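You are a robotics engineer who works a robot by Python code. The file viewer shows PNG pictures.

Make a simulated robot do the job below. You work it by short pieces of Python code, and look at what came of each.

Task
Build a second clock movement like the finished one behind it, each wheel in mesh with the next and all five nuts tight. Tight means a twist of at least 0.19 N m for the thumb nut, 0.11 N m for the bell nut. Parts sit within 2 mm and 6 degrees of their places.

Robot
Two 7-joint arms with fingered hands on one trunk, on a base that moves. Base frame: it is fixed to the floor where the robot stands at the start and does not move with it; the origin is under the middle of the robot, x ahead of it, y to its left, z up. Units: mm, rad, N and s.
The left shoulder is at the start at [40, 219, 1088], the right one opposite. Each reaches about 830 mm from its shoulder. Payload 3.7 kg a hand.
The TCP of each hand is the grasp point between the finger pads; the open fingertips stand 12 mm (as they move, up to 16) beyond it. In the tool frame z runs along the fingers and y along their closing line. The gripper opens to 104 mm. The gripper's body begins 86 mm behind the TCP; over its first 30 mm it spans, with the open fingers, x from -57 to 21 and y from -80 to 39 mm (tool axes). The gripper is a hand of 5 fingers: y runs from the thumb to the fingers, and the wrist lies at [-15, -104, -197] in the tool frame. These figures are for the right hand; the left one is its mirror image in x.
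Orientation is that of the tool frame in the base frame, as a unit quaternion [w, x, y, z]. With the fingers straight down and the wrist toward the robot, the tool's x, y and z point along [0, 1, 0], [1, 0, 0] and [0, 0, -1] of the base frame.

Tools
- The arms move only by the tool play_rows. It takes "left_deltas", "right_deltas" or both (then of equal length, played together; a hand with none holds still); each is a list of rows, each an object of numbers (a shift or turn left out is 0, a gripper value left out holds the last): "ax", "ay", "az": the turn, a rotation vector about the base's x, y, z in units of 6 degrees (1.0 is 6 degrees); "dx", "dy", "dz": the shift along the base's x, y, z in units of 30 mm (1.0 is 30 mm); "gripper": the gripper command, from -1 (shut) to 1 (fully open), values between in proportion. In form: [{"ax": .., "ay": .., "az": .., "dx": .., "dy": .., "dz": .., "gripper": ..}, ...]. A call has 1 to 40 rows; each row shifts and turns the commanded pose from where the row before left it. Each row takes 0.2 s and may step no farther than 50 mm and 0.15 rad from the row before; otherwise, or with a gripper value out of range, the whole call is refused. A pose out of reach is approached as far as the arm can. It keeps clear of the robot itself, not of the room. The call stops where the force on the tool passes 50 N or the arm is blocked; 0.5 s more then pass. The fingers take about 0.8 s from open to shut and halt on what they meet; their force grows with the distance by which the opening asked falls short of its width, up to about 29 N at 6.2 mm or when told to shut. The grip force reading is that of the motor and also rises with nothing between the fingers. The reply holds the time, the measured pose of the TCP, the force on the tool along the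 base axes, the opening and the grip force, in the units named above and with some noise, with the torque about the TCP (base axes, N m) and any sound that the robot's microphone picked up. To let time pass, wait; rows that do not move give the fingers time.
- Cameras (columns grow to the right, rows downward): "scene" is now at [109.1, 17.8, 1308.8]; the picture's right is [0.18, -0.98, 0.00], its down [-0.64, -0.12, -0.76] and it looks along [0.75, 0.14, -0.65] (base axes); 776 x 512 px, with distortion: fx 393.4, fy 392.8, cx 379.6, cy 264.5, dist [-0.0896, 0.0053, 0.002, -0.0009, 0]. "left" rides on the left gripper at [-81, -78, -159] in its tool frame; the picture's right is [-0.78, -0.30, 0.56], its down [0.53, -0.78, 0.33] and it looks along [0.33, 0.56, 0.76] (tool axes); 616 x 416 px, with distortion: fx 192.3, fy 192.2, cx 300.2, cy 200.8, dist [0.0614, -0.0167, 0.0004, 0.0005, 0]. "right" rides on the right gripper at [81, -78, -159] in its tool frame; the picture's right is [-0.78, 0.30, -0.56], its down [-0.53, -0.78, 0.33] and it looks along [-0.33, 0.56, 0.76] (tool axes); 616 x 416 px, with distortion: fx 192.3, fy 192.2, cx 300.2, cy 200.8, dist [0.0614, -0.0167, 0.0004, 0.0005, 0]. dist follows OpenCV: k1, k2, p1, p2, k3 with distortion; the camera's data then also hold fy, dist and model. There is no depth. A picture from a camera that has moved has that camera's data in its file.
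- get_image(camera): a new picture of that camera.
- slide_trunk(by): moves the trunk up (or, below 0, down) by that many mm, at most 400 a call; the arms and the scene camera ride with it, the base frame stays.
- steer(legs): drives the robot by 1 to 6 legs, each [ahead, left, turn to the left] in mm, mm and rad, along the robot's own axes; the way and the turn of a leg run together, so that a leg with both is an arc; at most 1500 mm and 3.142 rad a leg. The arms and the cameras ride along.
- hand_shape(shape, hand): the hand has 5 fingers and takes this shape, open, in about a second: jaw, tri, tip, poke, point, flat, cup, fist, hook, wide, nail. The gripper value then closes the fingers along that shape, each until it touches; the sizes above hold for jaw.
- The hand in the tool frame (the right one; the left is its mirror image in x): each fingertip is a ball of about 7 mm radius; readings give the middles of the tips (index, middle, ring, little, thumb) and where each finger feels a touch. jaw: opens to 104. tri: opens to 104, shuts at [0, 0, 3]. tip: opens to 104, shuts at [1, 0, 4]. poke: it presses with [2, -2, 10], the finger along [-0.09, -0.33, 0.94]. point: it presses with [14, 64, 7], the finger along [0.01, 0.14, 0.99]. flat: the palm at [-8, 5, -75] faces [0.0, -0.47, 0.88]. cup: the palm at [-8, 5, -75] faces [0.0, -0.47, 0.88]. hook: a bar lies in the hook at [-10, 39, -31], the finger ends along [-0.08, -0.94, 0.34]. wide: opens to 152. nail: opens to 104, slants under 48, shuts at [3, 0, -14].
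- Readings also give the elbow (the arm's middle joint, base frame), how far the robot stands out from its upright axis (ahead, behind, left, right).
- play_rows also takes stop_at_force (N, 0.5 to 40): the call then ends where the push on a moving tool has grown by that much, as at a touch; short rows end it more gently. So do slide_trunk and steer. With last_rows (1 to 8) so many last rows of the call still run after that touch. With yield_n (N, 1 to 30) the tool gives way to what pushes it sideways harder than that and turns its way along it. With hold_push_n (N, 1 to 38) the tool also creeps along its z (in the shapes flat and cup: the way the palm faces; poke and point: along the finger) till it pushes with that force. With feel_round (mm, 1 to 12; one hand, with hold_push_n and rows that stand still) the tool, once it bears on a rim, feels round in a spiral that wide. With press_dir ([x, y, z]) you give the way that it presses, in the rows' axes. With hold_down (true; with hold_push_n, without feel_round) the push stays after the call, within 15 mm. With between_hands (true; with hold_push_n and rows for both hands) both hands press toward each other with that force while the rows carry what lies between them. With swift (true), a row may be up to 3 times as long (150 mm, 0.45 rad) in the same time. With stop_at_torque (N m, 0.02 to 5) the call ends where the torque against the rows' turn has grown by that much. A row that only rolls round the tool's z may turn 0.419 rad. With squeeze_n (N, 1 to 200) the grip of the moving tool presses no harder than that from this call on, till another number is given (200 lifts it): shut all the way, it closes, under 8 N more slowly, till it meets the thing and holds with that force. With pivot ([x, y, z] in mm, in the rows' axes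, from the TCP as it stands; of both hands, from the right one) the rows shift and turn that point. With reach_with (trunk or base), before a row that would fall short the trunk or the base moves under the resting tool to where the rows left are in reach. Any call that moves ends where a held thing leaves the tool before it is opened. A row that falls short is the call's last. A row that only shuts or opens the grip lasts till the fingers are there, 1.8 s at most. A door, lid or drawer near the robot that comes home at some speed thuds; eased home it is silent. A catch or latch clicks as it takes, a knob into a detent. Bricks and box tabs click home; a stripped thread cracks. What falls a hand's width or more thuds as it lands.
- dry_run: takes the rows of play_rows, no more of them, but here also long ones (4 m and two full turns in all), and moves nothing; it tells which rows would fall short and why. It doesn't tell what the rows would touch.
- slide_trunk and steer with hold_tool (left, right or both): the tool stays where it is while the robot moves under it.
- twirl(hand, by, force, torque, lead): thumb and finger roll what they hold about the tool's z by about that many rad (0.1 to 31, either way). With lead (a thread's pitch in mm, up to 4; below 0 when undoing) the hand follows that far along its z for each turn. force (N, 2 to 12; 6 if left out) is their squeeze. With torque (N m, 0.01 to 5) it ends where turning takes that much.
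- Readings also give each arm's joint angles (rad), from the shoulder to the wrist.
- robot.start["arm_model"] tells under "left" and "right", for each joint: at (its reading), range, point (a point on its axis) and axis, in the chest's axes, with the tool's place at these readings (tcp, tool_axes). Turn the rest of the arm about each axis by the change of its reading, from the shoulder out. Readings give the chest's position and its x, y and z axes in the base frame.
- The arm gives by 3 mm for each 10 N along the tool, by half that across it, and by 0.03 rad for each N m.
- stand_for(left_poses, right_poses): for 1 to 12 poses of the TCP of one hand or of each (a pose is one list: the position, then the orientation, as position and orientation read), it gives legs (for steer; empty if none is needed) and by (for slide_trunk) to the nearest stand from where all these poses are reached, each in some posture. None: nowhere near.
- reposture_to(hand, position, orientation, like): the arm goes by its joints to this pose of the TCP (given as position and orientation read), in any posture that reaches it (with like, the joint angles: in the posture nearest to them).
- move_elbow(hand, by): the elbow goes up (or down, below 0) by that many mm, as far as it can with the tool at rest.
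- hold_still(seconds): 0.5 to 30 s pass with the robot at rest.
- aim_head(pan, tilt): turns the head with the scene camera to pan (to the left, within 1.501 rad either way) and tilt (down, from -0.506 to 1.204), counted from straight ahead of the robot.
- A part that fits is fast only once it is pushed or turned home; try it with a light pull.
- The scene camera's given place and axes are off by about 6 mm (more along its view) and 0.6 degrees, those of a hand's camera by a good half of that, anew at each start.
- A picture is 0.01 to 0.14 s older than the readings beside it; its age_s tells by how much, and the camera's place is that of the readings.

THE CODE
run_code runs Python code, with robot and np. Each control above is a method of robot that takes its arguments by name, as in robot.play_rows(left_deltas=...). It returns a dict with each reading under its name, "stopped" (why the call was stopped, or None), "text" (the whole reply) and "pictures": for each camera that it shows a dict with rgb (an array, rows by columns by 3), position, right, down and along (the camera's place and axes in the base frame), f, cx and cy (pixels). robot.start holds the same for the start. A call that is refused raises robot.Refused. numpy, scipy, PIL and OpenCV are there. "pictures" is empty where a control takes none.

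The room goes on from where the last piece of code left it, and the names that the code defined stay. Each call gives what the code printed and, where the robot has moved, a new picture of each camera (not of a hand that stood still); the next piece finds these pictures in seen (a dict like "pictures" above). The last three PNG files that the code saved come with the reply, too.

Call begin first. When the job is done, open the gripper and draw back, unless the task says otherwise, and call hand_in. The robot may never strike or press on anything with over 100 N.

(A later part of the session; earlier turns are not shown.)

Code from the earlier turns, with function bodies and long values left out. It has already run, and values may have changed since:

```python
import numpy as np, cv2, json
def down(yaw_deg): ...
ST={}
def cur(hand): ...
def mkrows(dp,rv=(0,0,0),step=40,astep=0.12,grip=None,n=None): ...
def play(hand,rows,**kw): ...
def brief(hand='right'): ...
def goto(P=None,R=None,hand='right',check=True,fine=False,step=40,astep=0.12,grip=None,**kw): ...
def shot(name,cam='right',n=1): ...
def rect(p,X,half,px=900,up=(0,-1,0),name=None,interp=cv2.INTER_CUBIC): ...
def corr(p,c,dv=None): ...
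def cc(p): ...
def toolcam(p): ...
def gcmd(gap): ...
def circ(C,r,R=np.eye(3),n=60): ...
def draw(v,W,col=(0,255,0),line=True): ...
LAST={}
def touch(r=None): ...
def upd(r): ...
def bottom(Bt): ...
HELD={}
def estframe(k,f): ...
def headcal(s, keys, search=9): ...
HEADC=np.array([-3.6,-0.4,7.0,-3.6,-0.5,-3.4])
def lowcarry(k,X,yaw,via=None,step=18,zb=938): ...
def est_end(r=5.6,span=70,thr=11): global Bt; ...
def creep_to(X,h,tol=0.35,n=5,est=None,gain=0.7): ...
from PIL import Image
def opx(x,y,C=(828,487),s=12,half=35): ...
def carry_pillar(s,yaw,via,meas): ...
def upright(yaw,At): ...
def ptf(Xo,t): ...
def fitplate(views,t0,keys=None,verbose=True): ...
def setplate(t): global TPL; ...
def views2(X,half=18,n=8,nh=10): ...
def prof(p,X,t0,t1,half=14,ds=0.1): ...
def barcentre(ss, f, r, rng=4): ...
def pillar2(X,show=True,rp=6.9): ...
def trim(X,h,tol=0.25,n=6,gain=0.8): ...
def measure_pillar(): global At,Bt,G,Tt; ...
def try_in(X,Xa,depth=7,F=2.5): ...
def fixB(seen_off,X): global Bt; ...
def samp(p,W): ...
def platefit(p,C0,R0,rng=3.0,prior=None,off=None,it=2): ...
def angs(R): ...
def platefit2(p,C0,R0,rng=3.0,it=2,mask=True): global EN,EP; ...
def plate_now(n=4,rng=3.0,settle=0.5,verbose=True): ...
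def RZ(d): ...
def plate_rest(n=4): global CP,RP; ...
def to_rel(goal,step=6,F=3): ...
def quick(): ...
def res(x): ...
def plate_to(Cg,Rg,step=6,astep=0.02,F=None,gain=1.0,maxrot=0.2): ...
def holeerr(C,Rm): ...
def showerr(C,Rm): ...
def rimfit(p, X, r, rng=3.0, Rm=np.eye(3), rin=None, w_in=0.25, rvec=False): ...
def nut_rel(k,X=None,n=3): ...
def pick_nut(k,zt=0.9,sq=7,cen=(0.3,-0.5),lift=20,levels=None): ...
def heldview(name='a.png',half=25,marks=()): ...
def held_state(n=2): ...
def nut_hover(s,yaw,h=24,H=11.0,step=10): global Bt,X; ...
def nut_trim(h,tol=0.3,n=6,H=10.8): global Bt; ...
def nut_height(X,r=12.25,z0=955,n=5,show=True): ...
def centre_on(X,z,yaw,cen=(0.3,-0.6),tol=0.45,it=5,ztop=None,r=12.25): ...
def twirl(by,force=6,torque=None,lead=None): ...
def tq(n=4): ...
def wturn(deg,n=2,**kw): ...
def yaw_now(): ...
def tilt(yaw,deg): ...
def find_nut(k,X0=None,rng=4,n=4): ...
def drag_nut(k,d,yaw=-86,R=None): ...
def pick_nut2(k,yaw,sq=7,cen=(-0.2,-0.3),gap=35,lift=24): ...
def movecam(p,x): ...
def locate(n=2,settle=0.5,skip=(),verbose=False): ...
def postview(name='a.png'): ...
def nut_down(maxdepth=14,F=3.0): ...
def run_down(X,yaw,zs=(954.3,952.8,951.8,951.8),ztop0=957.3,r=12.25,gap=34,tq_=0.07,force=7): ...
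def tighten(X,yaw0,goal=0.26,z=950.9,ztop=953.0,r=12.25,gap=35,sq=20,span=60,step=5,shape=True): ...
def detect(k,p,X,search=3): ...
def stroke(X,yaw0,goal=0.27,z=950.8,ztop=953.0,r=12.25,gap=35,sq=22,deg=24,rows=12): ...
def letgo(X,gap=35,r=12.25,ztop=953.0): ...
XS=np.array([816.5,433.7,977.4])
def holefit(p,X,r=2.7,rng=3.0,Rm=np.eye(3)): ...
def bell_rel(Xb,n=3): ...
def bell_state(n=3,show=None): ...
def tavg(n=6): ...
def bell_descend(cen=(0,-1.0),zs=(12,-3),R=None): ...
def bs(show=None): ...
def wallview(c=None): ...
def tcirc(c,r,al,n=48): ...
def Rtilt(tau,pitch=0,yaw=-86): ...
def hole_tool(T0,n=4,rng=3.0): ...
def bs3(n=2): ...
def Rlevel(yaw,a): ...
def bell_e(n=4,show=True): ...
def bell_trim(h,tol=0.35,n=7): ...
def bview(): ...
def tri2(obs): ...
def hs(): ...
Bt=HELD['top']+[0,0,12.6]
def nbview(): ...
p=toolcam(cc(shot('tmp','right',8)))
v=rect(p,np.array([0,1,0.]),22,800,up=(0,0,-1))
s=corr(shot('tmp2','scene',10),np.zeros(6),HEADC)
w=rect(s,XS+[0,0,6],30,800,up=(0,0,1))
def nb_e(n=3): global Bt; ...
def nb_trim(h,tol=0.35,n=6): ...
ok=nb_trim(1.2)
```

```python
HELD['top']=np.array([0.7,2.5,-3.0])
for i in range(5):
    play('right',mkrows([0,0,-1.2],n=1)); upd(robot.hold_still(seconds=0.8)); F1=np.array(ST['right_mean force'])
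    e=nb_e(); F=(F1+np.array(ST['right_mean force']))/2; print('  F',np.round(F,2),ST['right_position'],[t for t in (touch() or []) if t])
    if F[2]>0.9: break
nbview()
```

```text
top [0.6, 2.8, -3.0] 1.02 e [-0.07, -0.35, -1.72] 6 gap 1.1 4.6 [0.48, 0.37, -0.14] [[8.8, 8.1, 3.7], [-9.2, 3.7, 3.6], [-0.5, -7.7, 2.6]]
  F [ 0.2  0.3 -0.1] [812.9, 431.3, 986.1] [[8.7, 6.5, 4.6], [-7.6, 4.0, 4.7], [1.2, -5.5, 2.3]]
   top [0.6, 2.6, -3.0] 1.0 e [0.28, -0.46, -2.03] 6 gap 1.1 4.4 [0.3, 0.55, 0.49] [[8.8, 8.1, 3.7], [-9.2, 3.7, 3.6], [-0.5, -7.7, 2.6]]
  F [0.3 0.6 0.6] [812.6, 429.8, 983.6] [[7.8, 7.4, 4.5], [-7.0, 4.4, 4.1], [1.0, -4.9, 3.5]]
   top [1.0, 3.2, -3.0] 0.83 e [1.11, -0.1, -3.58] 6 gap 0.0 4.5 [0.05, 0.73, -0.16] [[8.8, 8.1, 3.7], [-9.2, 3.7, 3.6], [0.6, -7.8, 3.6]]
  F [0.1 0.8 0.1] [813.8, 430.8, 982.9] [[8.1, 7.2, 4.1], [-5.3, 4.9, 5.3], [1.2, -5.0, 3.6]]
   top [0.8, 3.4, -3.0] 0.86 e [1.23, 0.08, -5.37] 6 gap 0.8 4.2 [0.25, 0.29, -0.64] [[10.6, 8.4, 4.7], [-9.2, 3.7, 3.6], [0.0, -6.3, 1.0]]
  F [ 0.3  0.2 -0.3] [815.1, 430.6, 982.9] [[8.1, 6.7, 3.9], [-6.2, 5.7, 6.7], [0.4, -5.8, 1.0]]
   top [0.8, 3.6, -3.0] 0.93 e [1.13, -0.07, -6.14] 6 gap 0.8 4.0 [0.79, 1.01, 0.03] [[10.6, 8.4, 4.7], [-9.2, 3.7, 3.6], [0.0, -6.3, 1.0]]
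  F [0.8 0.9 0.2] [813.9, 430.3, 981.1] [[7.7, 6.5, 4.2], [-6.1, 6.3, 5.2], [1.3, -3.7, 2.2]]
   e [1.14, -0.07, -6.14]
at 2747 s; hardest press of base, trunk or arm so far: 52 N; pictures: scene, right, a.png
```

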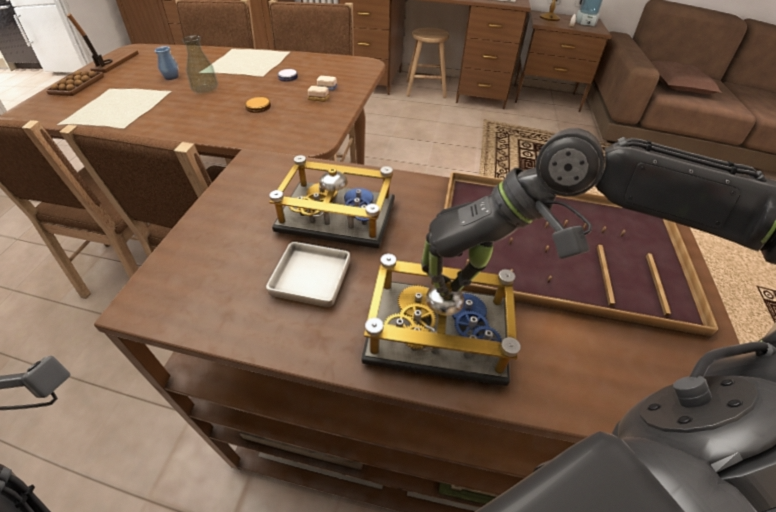

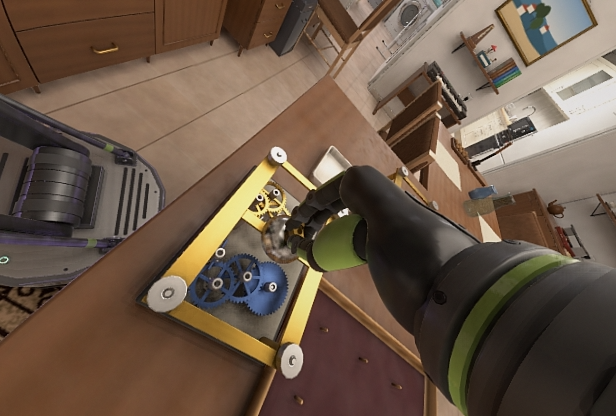

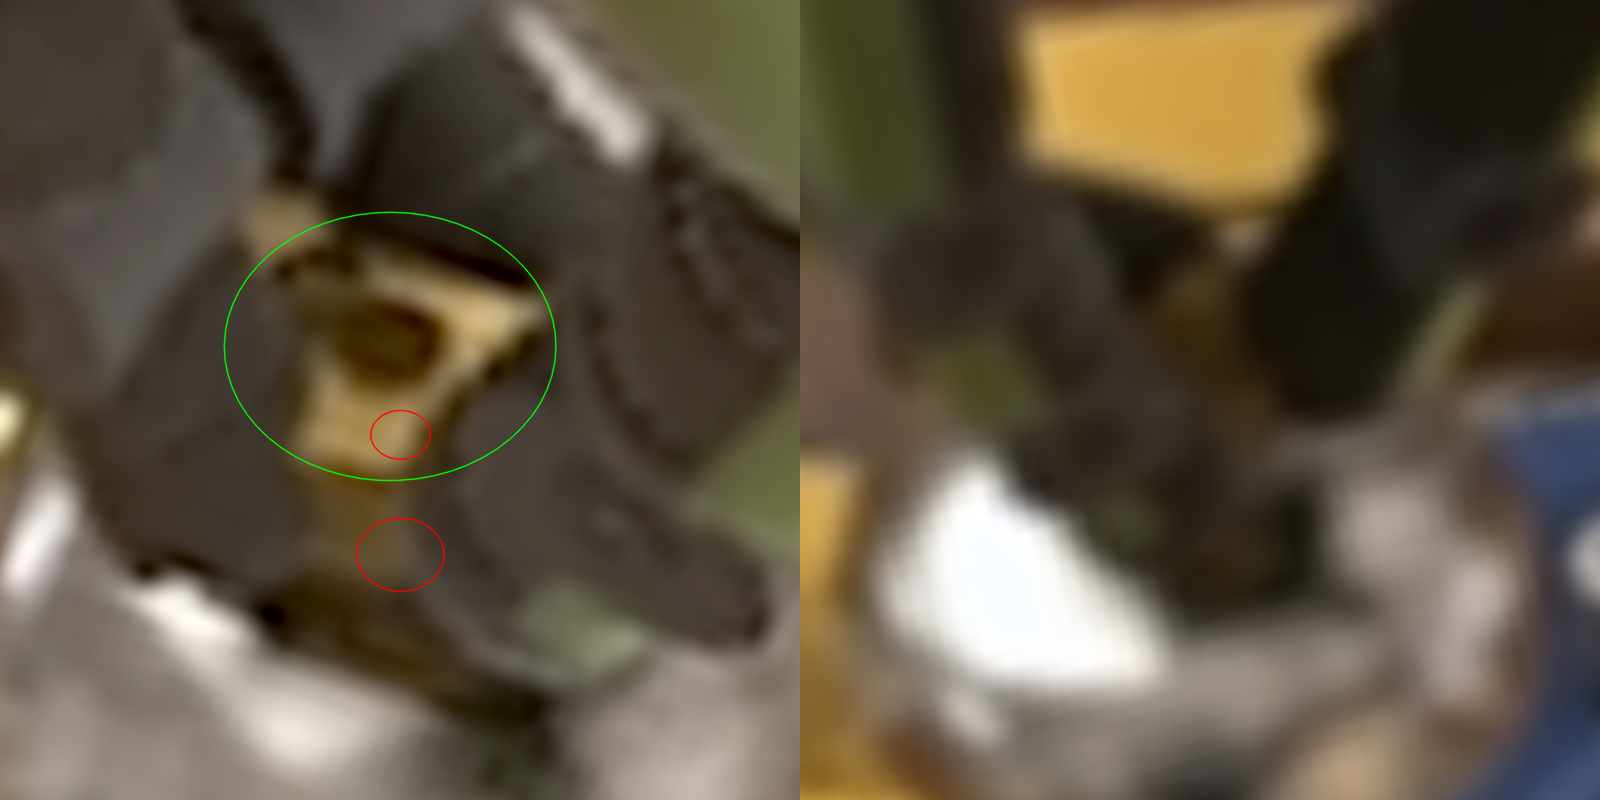

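```python
HELD['top']=np.array([0.8,3.4,-3.0])
for i in range(3):
    play('right',mkrows([0.15,0.2,-1.2],n=1)); upd(robot.hold_still(seconds=0.8)); F1=np.array(ST['right_mean force'])
    e=nb_e(); F=(F1+np.array(ST['right_mean force']))/2; print('  F',np.round(F,2),ST['right_position'],[t for t in (touch() or []) if t])
    if F[2]>0.9: break
nbview()
```

```text
top [0.9, 3.1, -3.0] 1.07 e [0.96, -0.12, -8.48] 6 gap 0.8 3.9 [-0.26, 1.31, -1.32] [[10.6, 8.4, 4.7], [-9.9, 4.1, 4.0], [0.6, -7.9, 2.8]]
  F [-0.4  1.3 -1. ] [813.9, 429.5, 977.5] [[8.4, 7.4, 3.8], [-6.0, 5.0, 6.0], [0.7, -5.1, 2.1]]
   top [0.7, 3.5, -3.0] 1.13 e [1.23, -0.2, -8.89] 6 gap 0.0 4.4 [-0.35, 1.59, -0.14] [[10.6, 8.4, 4.7], [-9.6, 3.8, 3.4], [-0.8, -6.4, 2.8]]
  F [-0.2  1.4  0. ] [813.8, 429.5, 977.2] [[7.9, 7.3, 4.0], [-6.7, 4.9, 6.7], [0.0, -4.8, 3.3]]
   top [0.5, 3.1, -3.0] 1.08 e [1.38, -0.28, -9.23] 6 gap 0.4 6.0 [-1.45, 1.22, 1.69] [[9.2, 8.9, 3.9], [-9.6, 3.8, 3.4], [-0.1, -7.2, 1.9]]
  F [-1.2  1.2  1.8] [814.1, 430.3, 977.9] [[8.1, 7.7, 4.1], [-6.1, 4.4, 5.7], [0.3, -4.8, 2.1]]
   e [1.37, -0.29, -9.22]
at 2753 s; hardest press of base, trunk or arm so far: 52 N; pictures: scene, a.png
```

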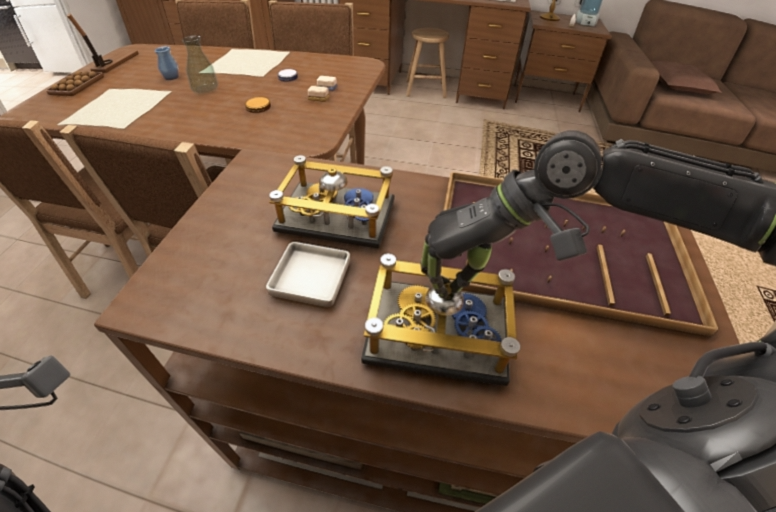

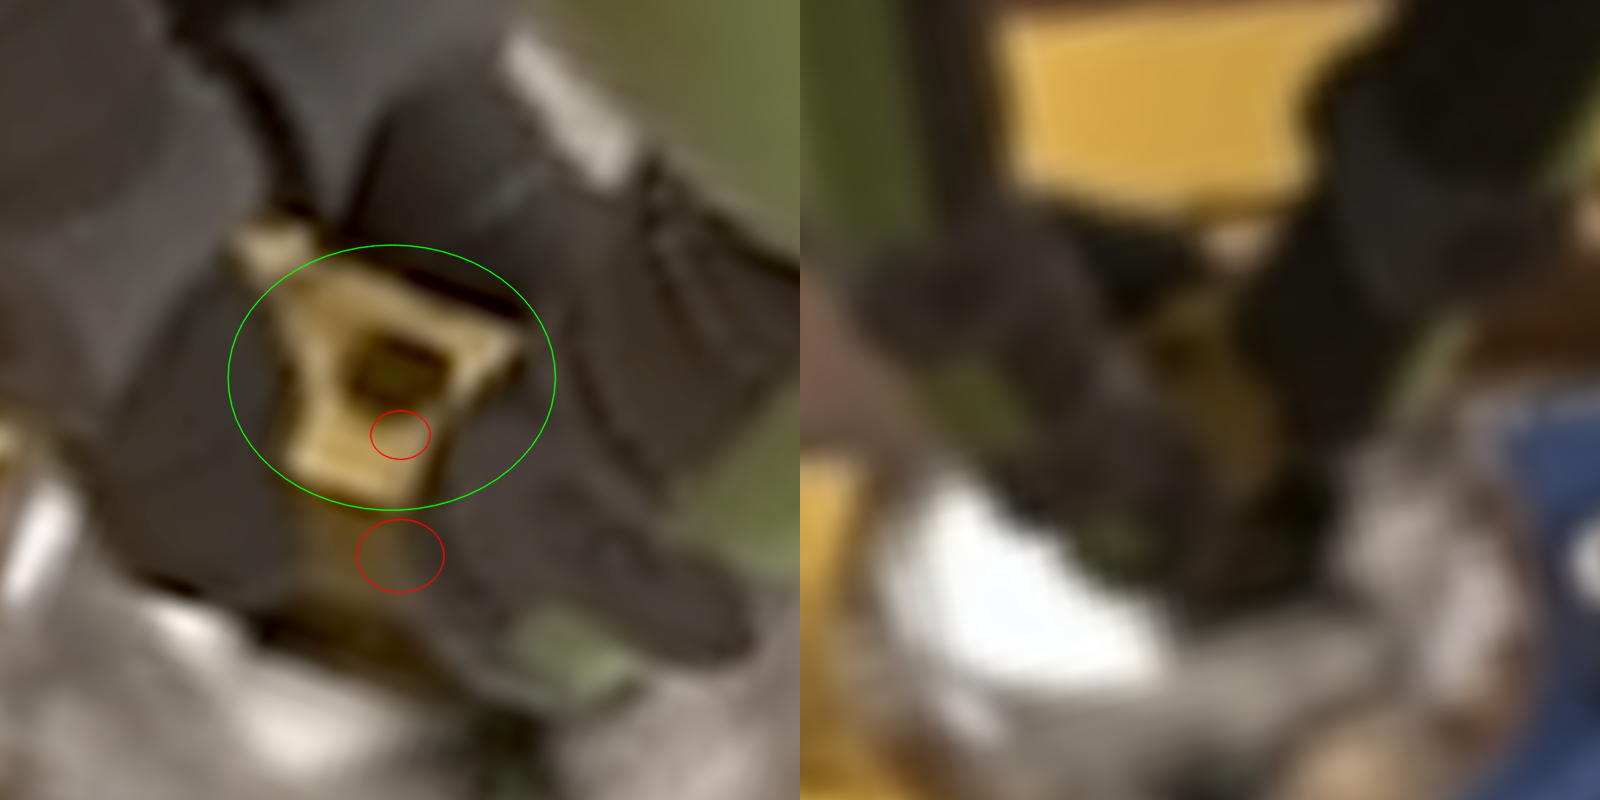

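```python
play('right',mkrows([0,0,0.5],n=1))
play('right',mkrows([0,0,0],grip=gcmd(10),n=3)+mkrows([0,0,0],grip=gcmd(26),n=3)); upd(robot.hold_still(seconds=0.5)); print(touch())
play('right',mkrows([0,0,30],step=7),stop_at_force=3); print(brief())
X=XS.copy()
z,Xd=nut_height(X,r=8.2,z0=983)
v=rect(LAST['p'],XS-[0,0,6],32,800,up=(0,0,1)); s=corr(shot('tmp2','scene',10),np.zeros(6),HEADC); w=rect(s,XS-[0,0,6],32,800,up=(0,0,1))
Image.fromarray(np.hstack([v['rgb'],w['rgb']])).save('b.png')
```

```text
None
t=2757.9 right p=[ 815.6  431.2 1007.2] yaw=14.2 z=(-0.004,0.001,-1.000) F=[0.1, -0.6, 0.5] T=[-0.01, 0.02, -0.02] gap=27.9 gf=0.1 stop=None
   nut top z 975.05 lateral -0.07 q 1.6 loc 6
at 2758 s; hardest press of base, trunk or arm so far: 52 N; pictures: scene, right, a.png, b.png
```

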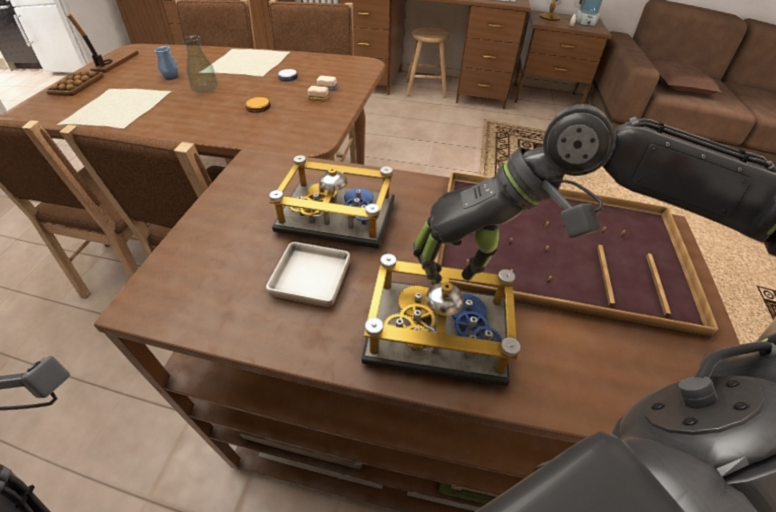

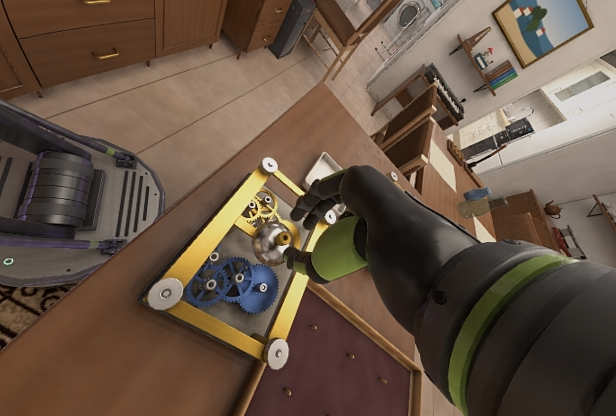

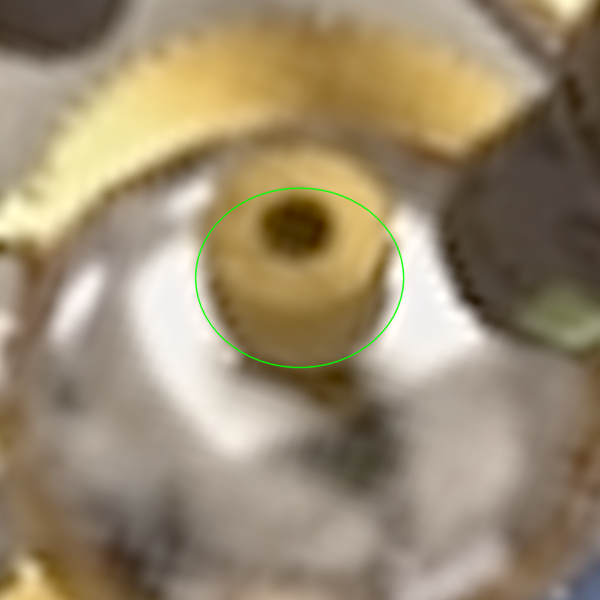

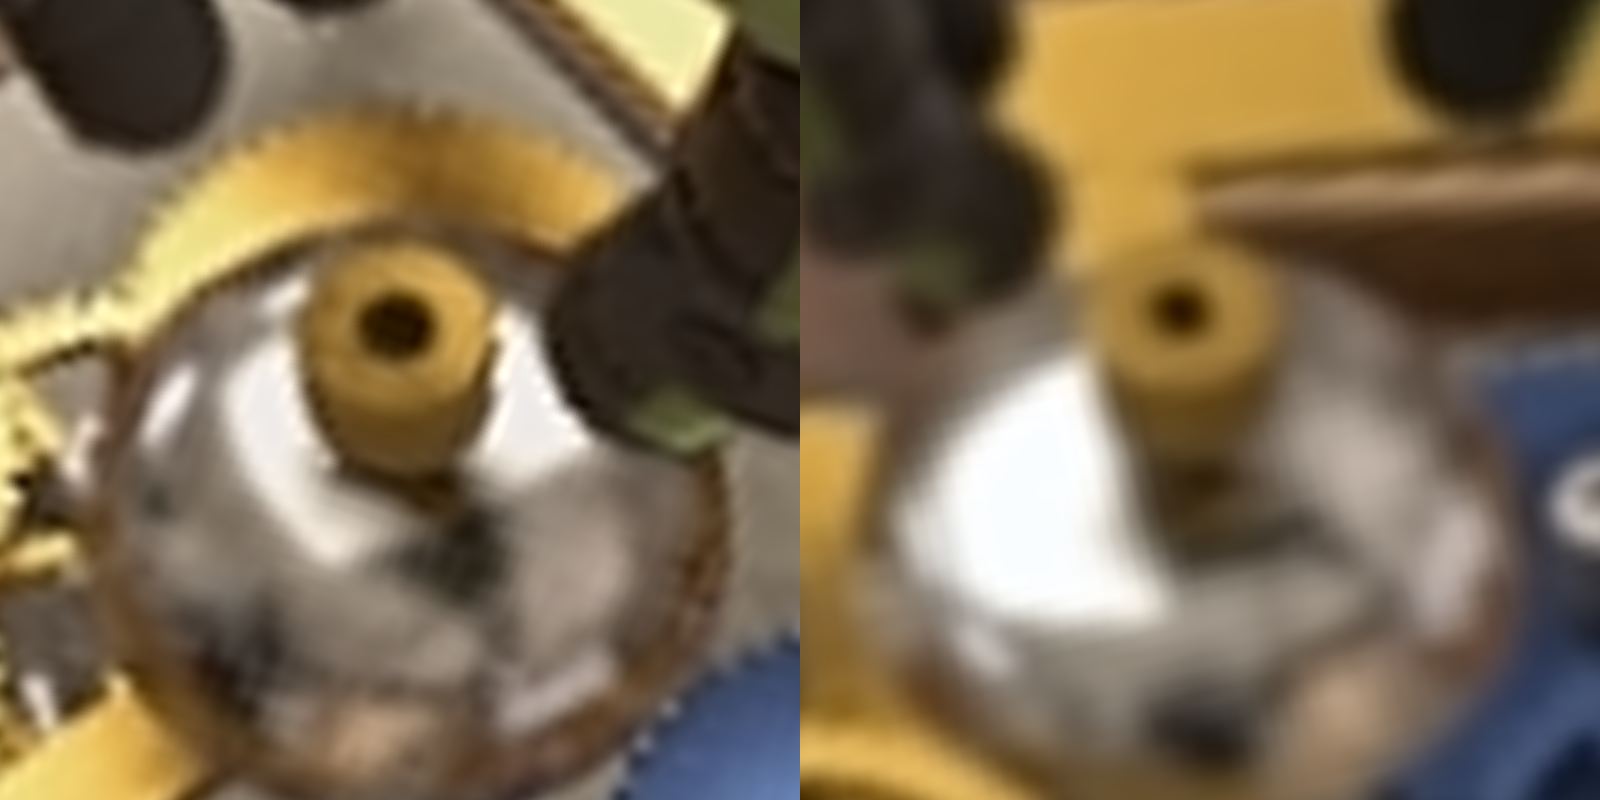

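```python
def nb_height(z0,n=6,show=True):
    locate(n=n); p=LAST['p']
    Xd,q_=holefit(p,np.r_[XS[:2],z0],r=2.7,rng=3.5)
    v_=p['position']-Xd; hdir=v_[:2]/np.linalg.norm(v_[:2]); slope=np.linalg.norm(v_[:2])/v_[2]
    al=(XS[:2]-Xd[:2])@hdir; lat=(Xd[:2]-XS[:2])@np.array([-hdir[1],hdir[0]]); z=z0+al/slope
    print('   NB top z %.2f lateral %.2f q %.2f loc %d'%(z,lat,q_,len(LAST['ob'])))
    if show:
        v=rect(p,XS-[0,0,8],32,800,up=(0,0,1)); draw(v,circ(Xd,2.7)); s=corr(shot('tmp2','scene',8),np.zeros(6),HEADC); w=rect(s,XS-[0,0,8],32,800,up=(0,0,1))
        Image.fromarray(np.hstack([v['rgb'],w['rgb']])).save('a.png')
    return z
z=nb_height(983,show=False)
upd(robot.hand_shape(shape='tip',hand='right'))
play('right',mkrows([0,0,0],grip=gcmd(26),n=4))
centre_on(XS,z-0.8,20)
print(brief(),ST['right_fingertips'],touch())
r_=twirl(6.3,force=4,torque=0.06)
play('right',mkrows([0,0,0],grip=gcmd(27),n=2))
play('right',mkrows([0,0,25],step=8),stop_at_force=4); print(brief())
z=nb_height(z-1)
```

```text
NB top z 982.89 lateral -0.31 q 1.22 loc 6
   centre [1.92, 1.36, -25.77] [-0.1, -0.4, 5.8] 6
   centre [-0.06, 0.55, 0.55] [0.2, 0.1, -0.2] 6
   centre [0.26, -0.14, 0.53] [0.1, 0.2, -0.1] 6
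t=2766.0 right p=[816.4 432.2 981.4] yaw=20.2 z=(0.007,-0.000,-1.000) F=[0.7, 0.6, 0.3] T=[-0.01, 0.0, -0.01] gap=25.7 gf=0.0 stop=None [[-0.5, 19.6, 4.6], [-9.0, -4.3, -46.8], [-25.3, -7.1, -54.5], [-35.7, -8.3, -61.2], [-0.1, -20.8, 3.0]] None
time: 2786.5 | right_position: [816.4, 432.2, 981.4] | right_ft_force: [0.7, 1.0, -0.4] | right_ft_torque: [0.01, 0.0, 0.0] | right_finger_gap: 15.5 | right_finger_force: 0.0 | right_fingertips: [[5.1, 17.1, 5.3], [-8.3, -3.2, -46.7], [-24.4, -7.3, -55.7], [-35.2, -6.9, -62.5], [-3.8, -17.1, 3.1]] | fingers rolled: 6.283 | strokes: 9
t=2788.9 right p=[ 814.   432.1 1005.7] yaw=20.1 z=(0.007,-0.000,-1.000) F=[-0.3, -0.8, 0.8] T=[-0.04, 0.0, -0.05] gap=25.5 gf=0.1 stop=None
   NB top z 981.41 lateral -0.41 q 1.49 loc 6
at 2789 s; hardest press of base, trunk or arm so far: 52 N; pictures: scene, right, a.png
```

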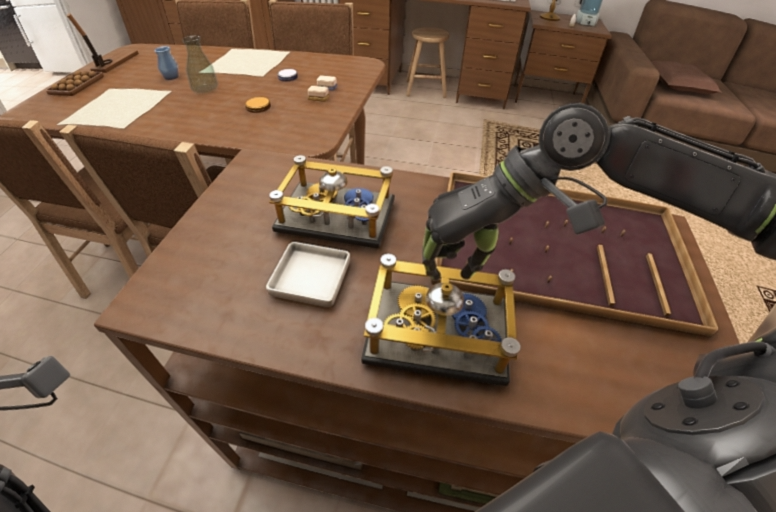

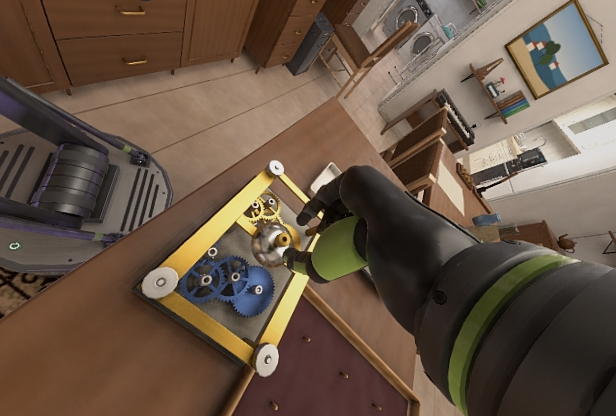

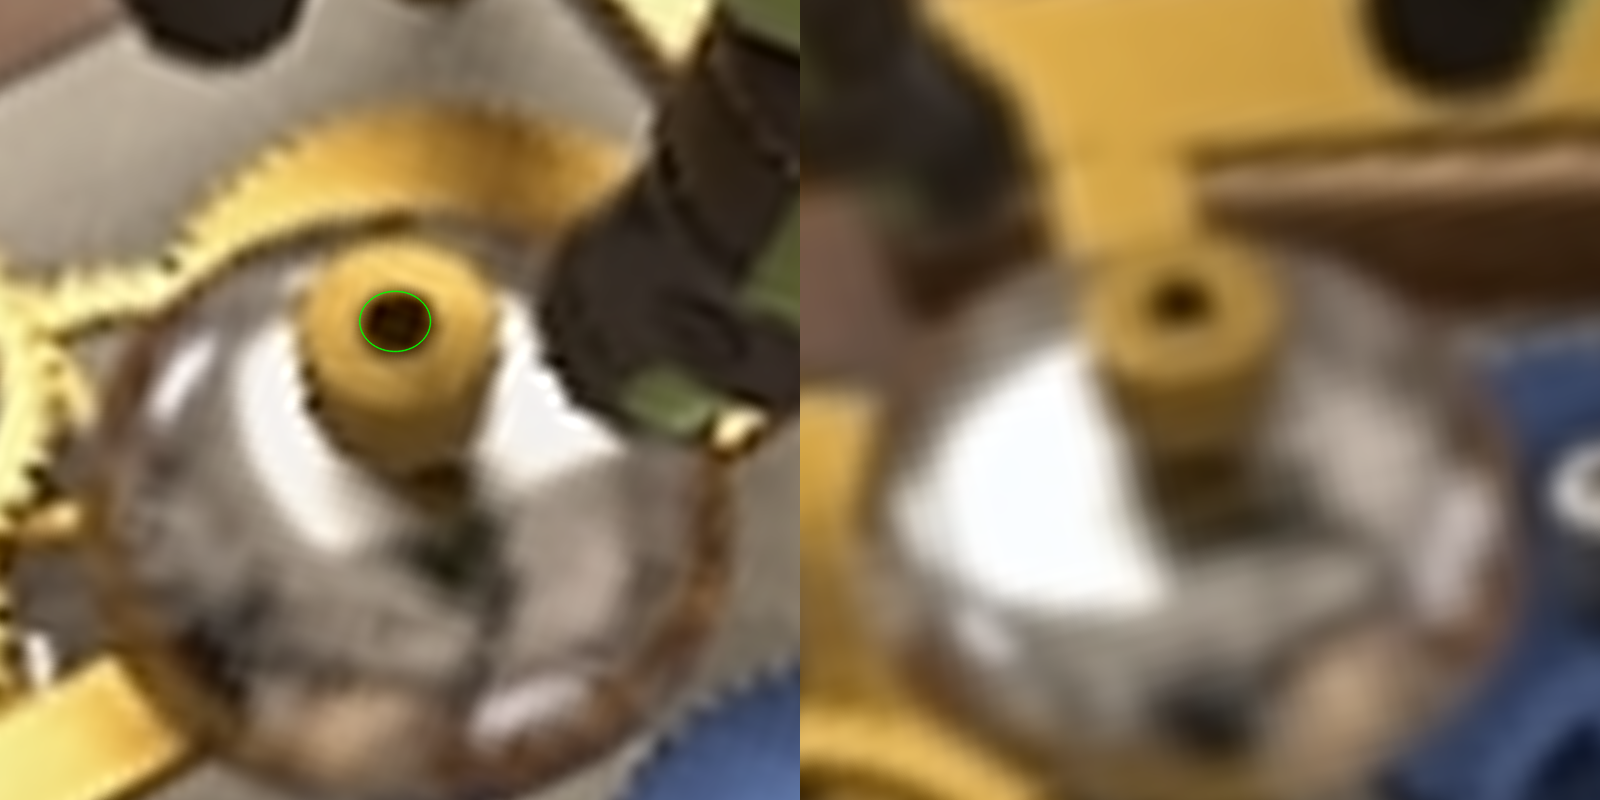

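```python
centre_on(XS,980.2,20)
r_=twirl(6.3,force=5,torque=0.055)
if not r_['stopped']:
    play('right',mkrows([0,0,-1.1],n=1),stop_at_force=3); print(brief())
    r_=twirl(6.3,force=5,torque=0.055)
play('right',mkrows([0,0,0],grip=gcmd(27),n=2))
play('right',mkrows([0,0,26],step=8),stop_at_force=4); print(brief())
z=nb_height(979)
```

```text
centre [0.41, 0.83, -26.41] [0.1, 0.3, -0.2] 6
   centre [-0.58, -0.95, -0.64] [0.1, 0.2, -0.1] 6
   centre [0.3, -0.05, -0.59] [-0.0, 0.3, -0.2] 6
time: 2813.9 | right_position: [815.8, 431.6, 979.7] | right_ft_force: [0.0, -0.4, -0.5] | right_ft_torque: [-0.02, 0.01, 0.01] | right_finger_gap: 15.2 | right_finger_force: 0.0 | right_fingertips: [[4.9, 16.5, 5.1], [-7.5, -2.0, -48.4], [-25.3, -6.3, -57.4], [-35.8, -7.8, -64.3], [-4.3, -15.9, 3.6]] | fingers rolled: 6.336 | strokes: 9
t=2814.4 right p=[816.6 431.6 977.5] yaw=20.2 z=(0.007,-0.000,-1.000) F=[-0.2, -0.1, -0.6] T=[0.0, 0.02, -0.01] gap=17.2 gf=0.0 stop=None
time: 2840.8 | right_position: [817.8, 432.4, 984.2] | right_ft_force: [0.0, 0.2, -0.4] | right_ft_torque: [-0.01, -0.01, 0.01] | right_finger_gap: 34.1 | right_finger_force: 0.1 | right_fingertips: [[0.2, 23.9, 3.3], [-7.5, -3.6, -47.1], [-24.9, -7.5, -55.2], [-37.1, -8.2, -61.7], [-0.2, -25.1, 2.9]] | fingers rolled: 5.672 | strokes: 7 | stopped: the twist at the wrist rose to the torque asked for
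t=2843.5 right p=[ 816.4  431.2 1009.3] yaw=21.2 z=(0.007,-0.007,-1.000) F=[0.3, -0.1, 0.3] T=[0.0, -0.02, -0.03] gap=26.7 gf=0.0 stop=None
   NB top z 981.58 lateral -0.15 q 0.90 loc 5
at 2844 s; hardest press of base, trunk or arm so far: 52 N; pictures: scene, a.png
```

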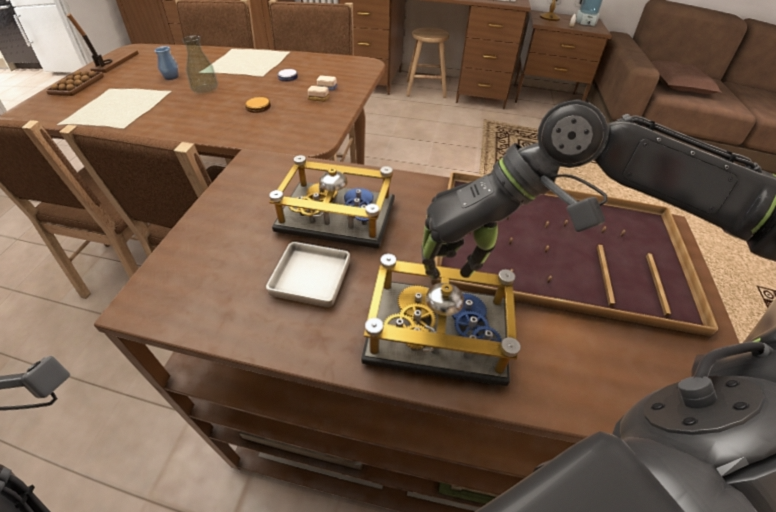

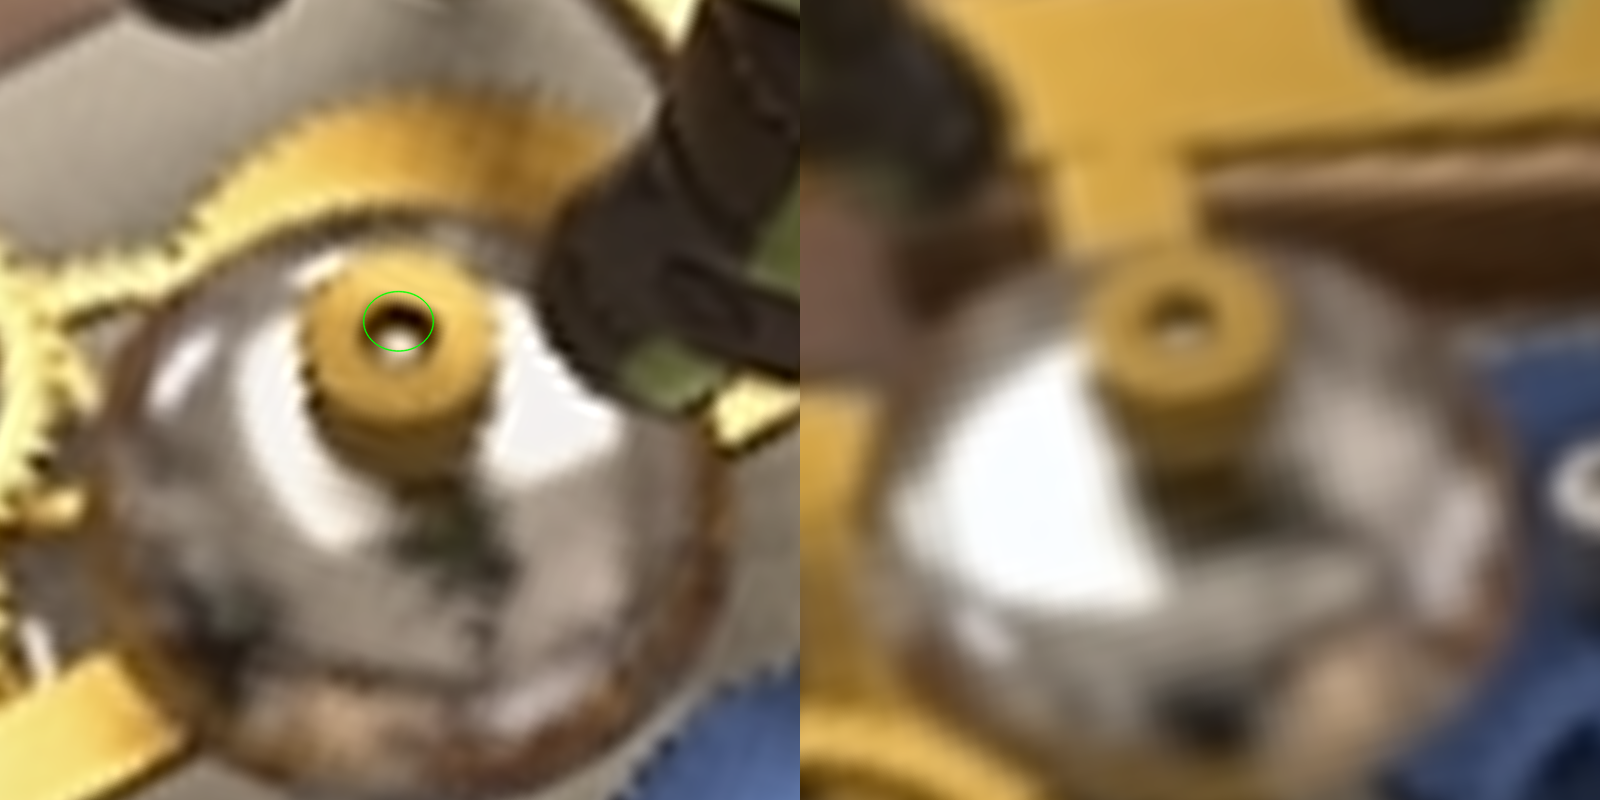

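```python
upd(robot.hand_shape(shape='tri',hand='right'))
def nb_turn(deg,n=2,**kw):
    piv=cur('right')[1]@np.array([0.3,0.3,0])
    play('right',mkrows([0,0,0],[0,0,np.radians(deg)],n=n),pivot=[float(x) for x in piv],**kw)
def nb_grip(yaw0,sq,z=978.3):
    play('right',mkrows([0,0,0],grip=gcmd(25),n=3))
    assert goto(np.r_[XS[:2],z+26],down(yaw0),astep=0.1)
    centre_on(XS,z+13,yaw0,cen=(0.3,0.3),tol=0.7,it=3)
    centre_on(XS,z,yaw0,cen=(0.3,0.3),tol=0.5,it=4)
    T0,F0=tq(8); print(brief(),touch(),'T0 %.3f'%T0[2])
    play('right',mkrows([0,0,0],grip=-1,n=1),squeeze_n=sq)
    T,F=tq(3); print(np.round(T,3).tolist(),F,ST['right_finger_gap'],ST['right_finger_force'],touch(),[ST['right_fingertips'][j] for j in (0,1,4)])
    return T0[2]
def nb_rep(n=4):
    T,F=tq(n); tc=[t for t in (touch() or []) if t]
    print('yaw %.1f Tz %.3f'%(yaw_now(),T[2]),np.round(F,1).tolist(),ST['right_finger_gap'],ST['right_finger_force'],tc,[ST['right_fingertips'][j] for j in (0,1,4)],[l for l in ST['text'].split('\n') if 'heard' in l] or '')
    return T[2],F,tc
T0=nb_grip(58,14)
for i in range(5):
    nb_turn(-7,n=3)
    t_,F,tc=nb_rep(4)
    if t_>0.13 or len(tc)<3 or np.linalg.norm(F)>10: break
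nbview()
```

```text
centre [-2.65, -2.51, -13.88] [0.2, -0.2, -0.1] 5
   centre [0.76, -0.55, -0.41] [0.1, -0.3, -0.1] 6
   centre [0.75, -0.71, -0.13] [0.3, -0.2, -0.0] 5
   centre [0.82, 0.26, -12.12] [0.1, -0.2, -0.1] 6
   centre [-1.51, 0.09, 0.05] [0.1, -0.1, -0.1] 5
   centre [0.05, -0.36, -1.46] [0.1, -0.0, -0.0] 5
   centre [-0.24, 0.41, 0.19] [0.2, -0.1, -0.0] 5
t=2860.5 right p=[816.4 431.6 977.7] yaw=58.0 z=(-0.003,-0.003,-1.000) F=[0.1, 1.0, 0.5] T=[-0.02, 0.01, 0.01] gap=26.0 gf=0.1 stop=None None T0 -0.006
[-0.01, 0.0, -0.03] [0.5 0.1 0.2] 10.5 9.7 [[5.5, 7.8, 4.0], [-5.1, 7.1, 3.1], None, None, [0.4, -6.6, 2.3]] [[9.7, 11.1, 3.5], [-8.8, 11.0, 3.1], [-0.4, -12.0, 2.1]]
yaw 51.5 Tz 0.015 [0.7, 0.8, 0.1] 9.6 10.1 [[4.9, 6.3, 4.1], [-5.5, 7.2, 3.7], [-0.3, -6.5, 2.8]] [[7.8, 10.5, 3.2], [-9.8, 10.3, 4.6], [-0.3, -12.4, 2.8]] 
yaw 44.4 Tz 0.068 [-1.2, 1.7, -0.2] 9.1 13.9 [[5.9, 6.2, 3.9], [-6.1, 6.7, 4.2], [0.6, -6.0, 1.8]] [[8.9, 10.0, 4.3], [-9.8, 10.3, 4.6], [-1.2, -10.9, 2.3]] 
yaw 37.5 Tz 0.095 [-0.6, 0.8, 0.0] 9.5 14.3 [[6.4, 7.4, 2.3], [-5.5, 7.3, 4.0], [0.3, -6.8, 1.5]] [[9.3, 9.6, 3.3], [-8.8, 11.0, 2.8], [0.2, -11.8, 2.4]] 
yaw 30.4 Tz 0.080 [1.6, 1.6, -0.1] 10.4 13.9 [[6.0, 6.7, 2.3], [-5.4, 6.8, 3.7], [0.8, -6.0, 0.8]] [[7.8, 11.2, 3.0], [-8.8, 11.0, 2.8], [0.2, -11.8, 2.4]] 
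yaw 23.0 Tz 0.068 [0.7, 1.6, -0.1] 10.8 14.3 [[6.1, 7.8, 2.6], [-5.0, 8.1, 4.1], [1.2, -6.7, 2.2]] [[8.5, 10.9, 2.9], [-8.8, 11.0, 2.8], [2.7, -12.0, 1.6]] 
   e [2.52, 0.27, -9.6]
at 2879 s; hardest press of base, trunk or arm so far: 52 N; pictures: scene, right, a.png
```

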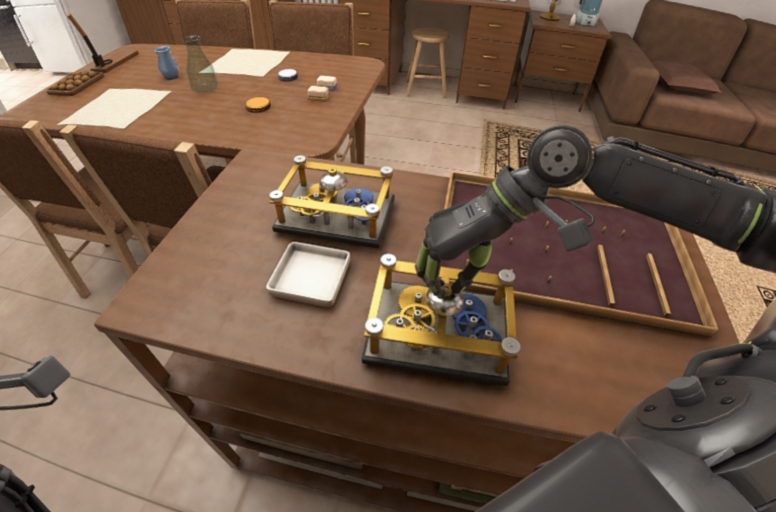

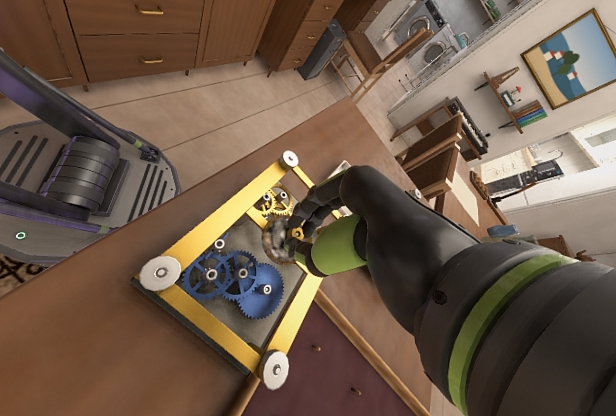

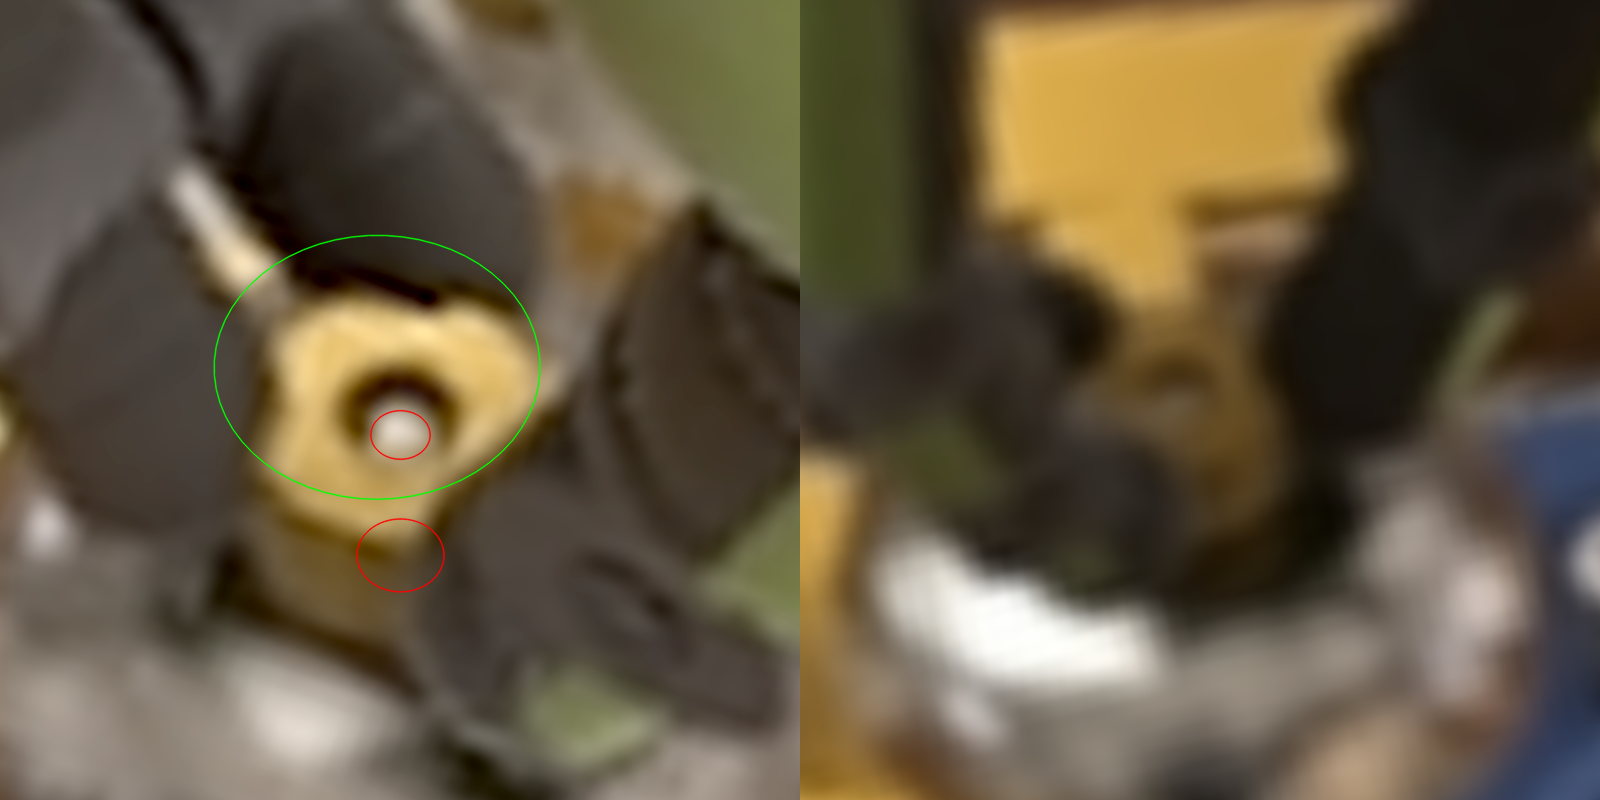

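```python
play('right',mkrows([0,0,0],grip=gcmd(25),n=3)); upd(robot.hold_still(seconds=0.5))
play('right',mkrows([0,0,20],step=8),stop_at_force=4)
T0=nb_grip(58,24)
for i in range(4):
    nb_turn(-10,n=4,stop_at_torque=0.15); print('  end',ST['right_ft_torque'],ST['stopped'])
    t_,F,tc=nb_rep(4)
    if t_>0.14 or len(tc)<3 or np.linalg.norm(F)>12: break
nbview()
```

```text
centre [-0.7, -1.88, -11.72] [-0.0, -0.1, -0.2] 5
   centre [-0.19, 0.02, -0.92] [-0.1, -0.1, -0.2] 5
   centre [0.68, 0.38, -0.53] [-0.1, -0.2, -0.2] 6
   centre [0.66, 0.38, -13.47] [-0.1, -0.2, -0.2] 6
   centre [0.2, 1.03, 0.15] [-0.2, -0.1, -0.2] 6
   centre [0.12, -0.86, -0.02] [-0.1, -0.2, -0.2] 6
   centre [-0.21, -0.04, -0.53] [-0.0, 0.1, -0.2] 5
t=2895.5 right p=[816.1 432.  977.8] yaw=58.1 z=(0.001,-0.002,-1.000) F=[0.3, 0.9, 0.3] T=[0.01, 0.01, 0.0] gap=24.1 gf=0.1 stop=None None T0 0.002
[0.003, -0.02, 0.007] [ 0.3 -1.4 -0. ] 5.3 16.7 [[5.8, 7.5, 4.5], [-5.1, 6.9, 5.8], None, None, [0.2, -6.6, 3.6]] [[9.6, 10.2, 3.6], [-7.5, 9.5, 3.6], [-0.1, -11.5, 3.0]]
  end [-0.03, -0.07, 0.01] None
yaw 48.1 Tz 0.045 [1.1, -3.9, -0.1] 3.3 23.7 [[8.8, 6.5, 3.7], [-4.0, 4.3, 6.0], [2.1, -6.2, 3.2]] [[11.2, 10.1, 3.9], [-6.9, 7.4, 3.8], [0.9, -10.3, 2.9]] 
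  end [0.03, 0.0, 0.03] None
yaw 38.3 Tz 0.003 [-17.9, -4.4, 2.0] 1.1 23.5 [[3.1, 0.9, 2.4]] [[5.7, -1.9, -0.2], [-10.7, -5.6, -3.1], [-1.1, -4.6, 1.5]] 
   e [-6.53, 0.98, -8.5]
at 2905 s; hardest press of base, trunk or arm so far: 52 N; pictures: scene, right, a.png
```

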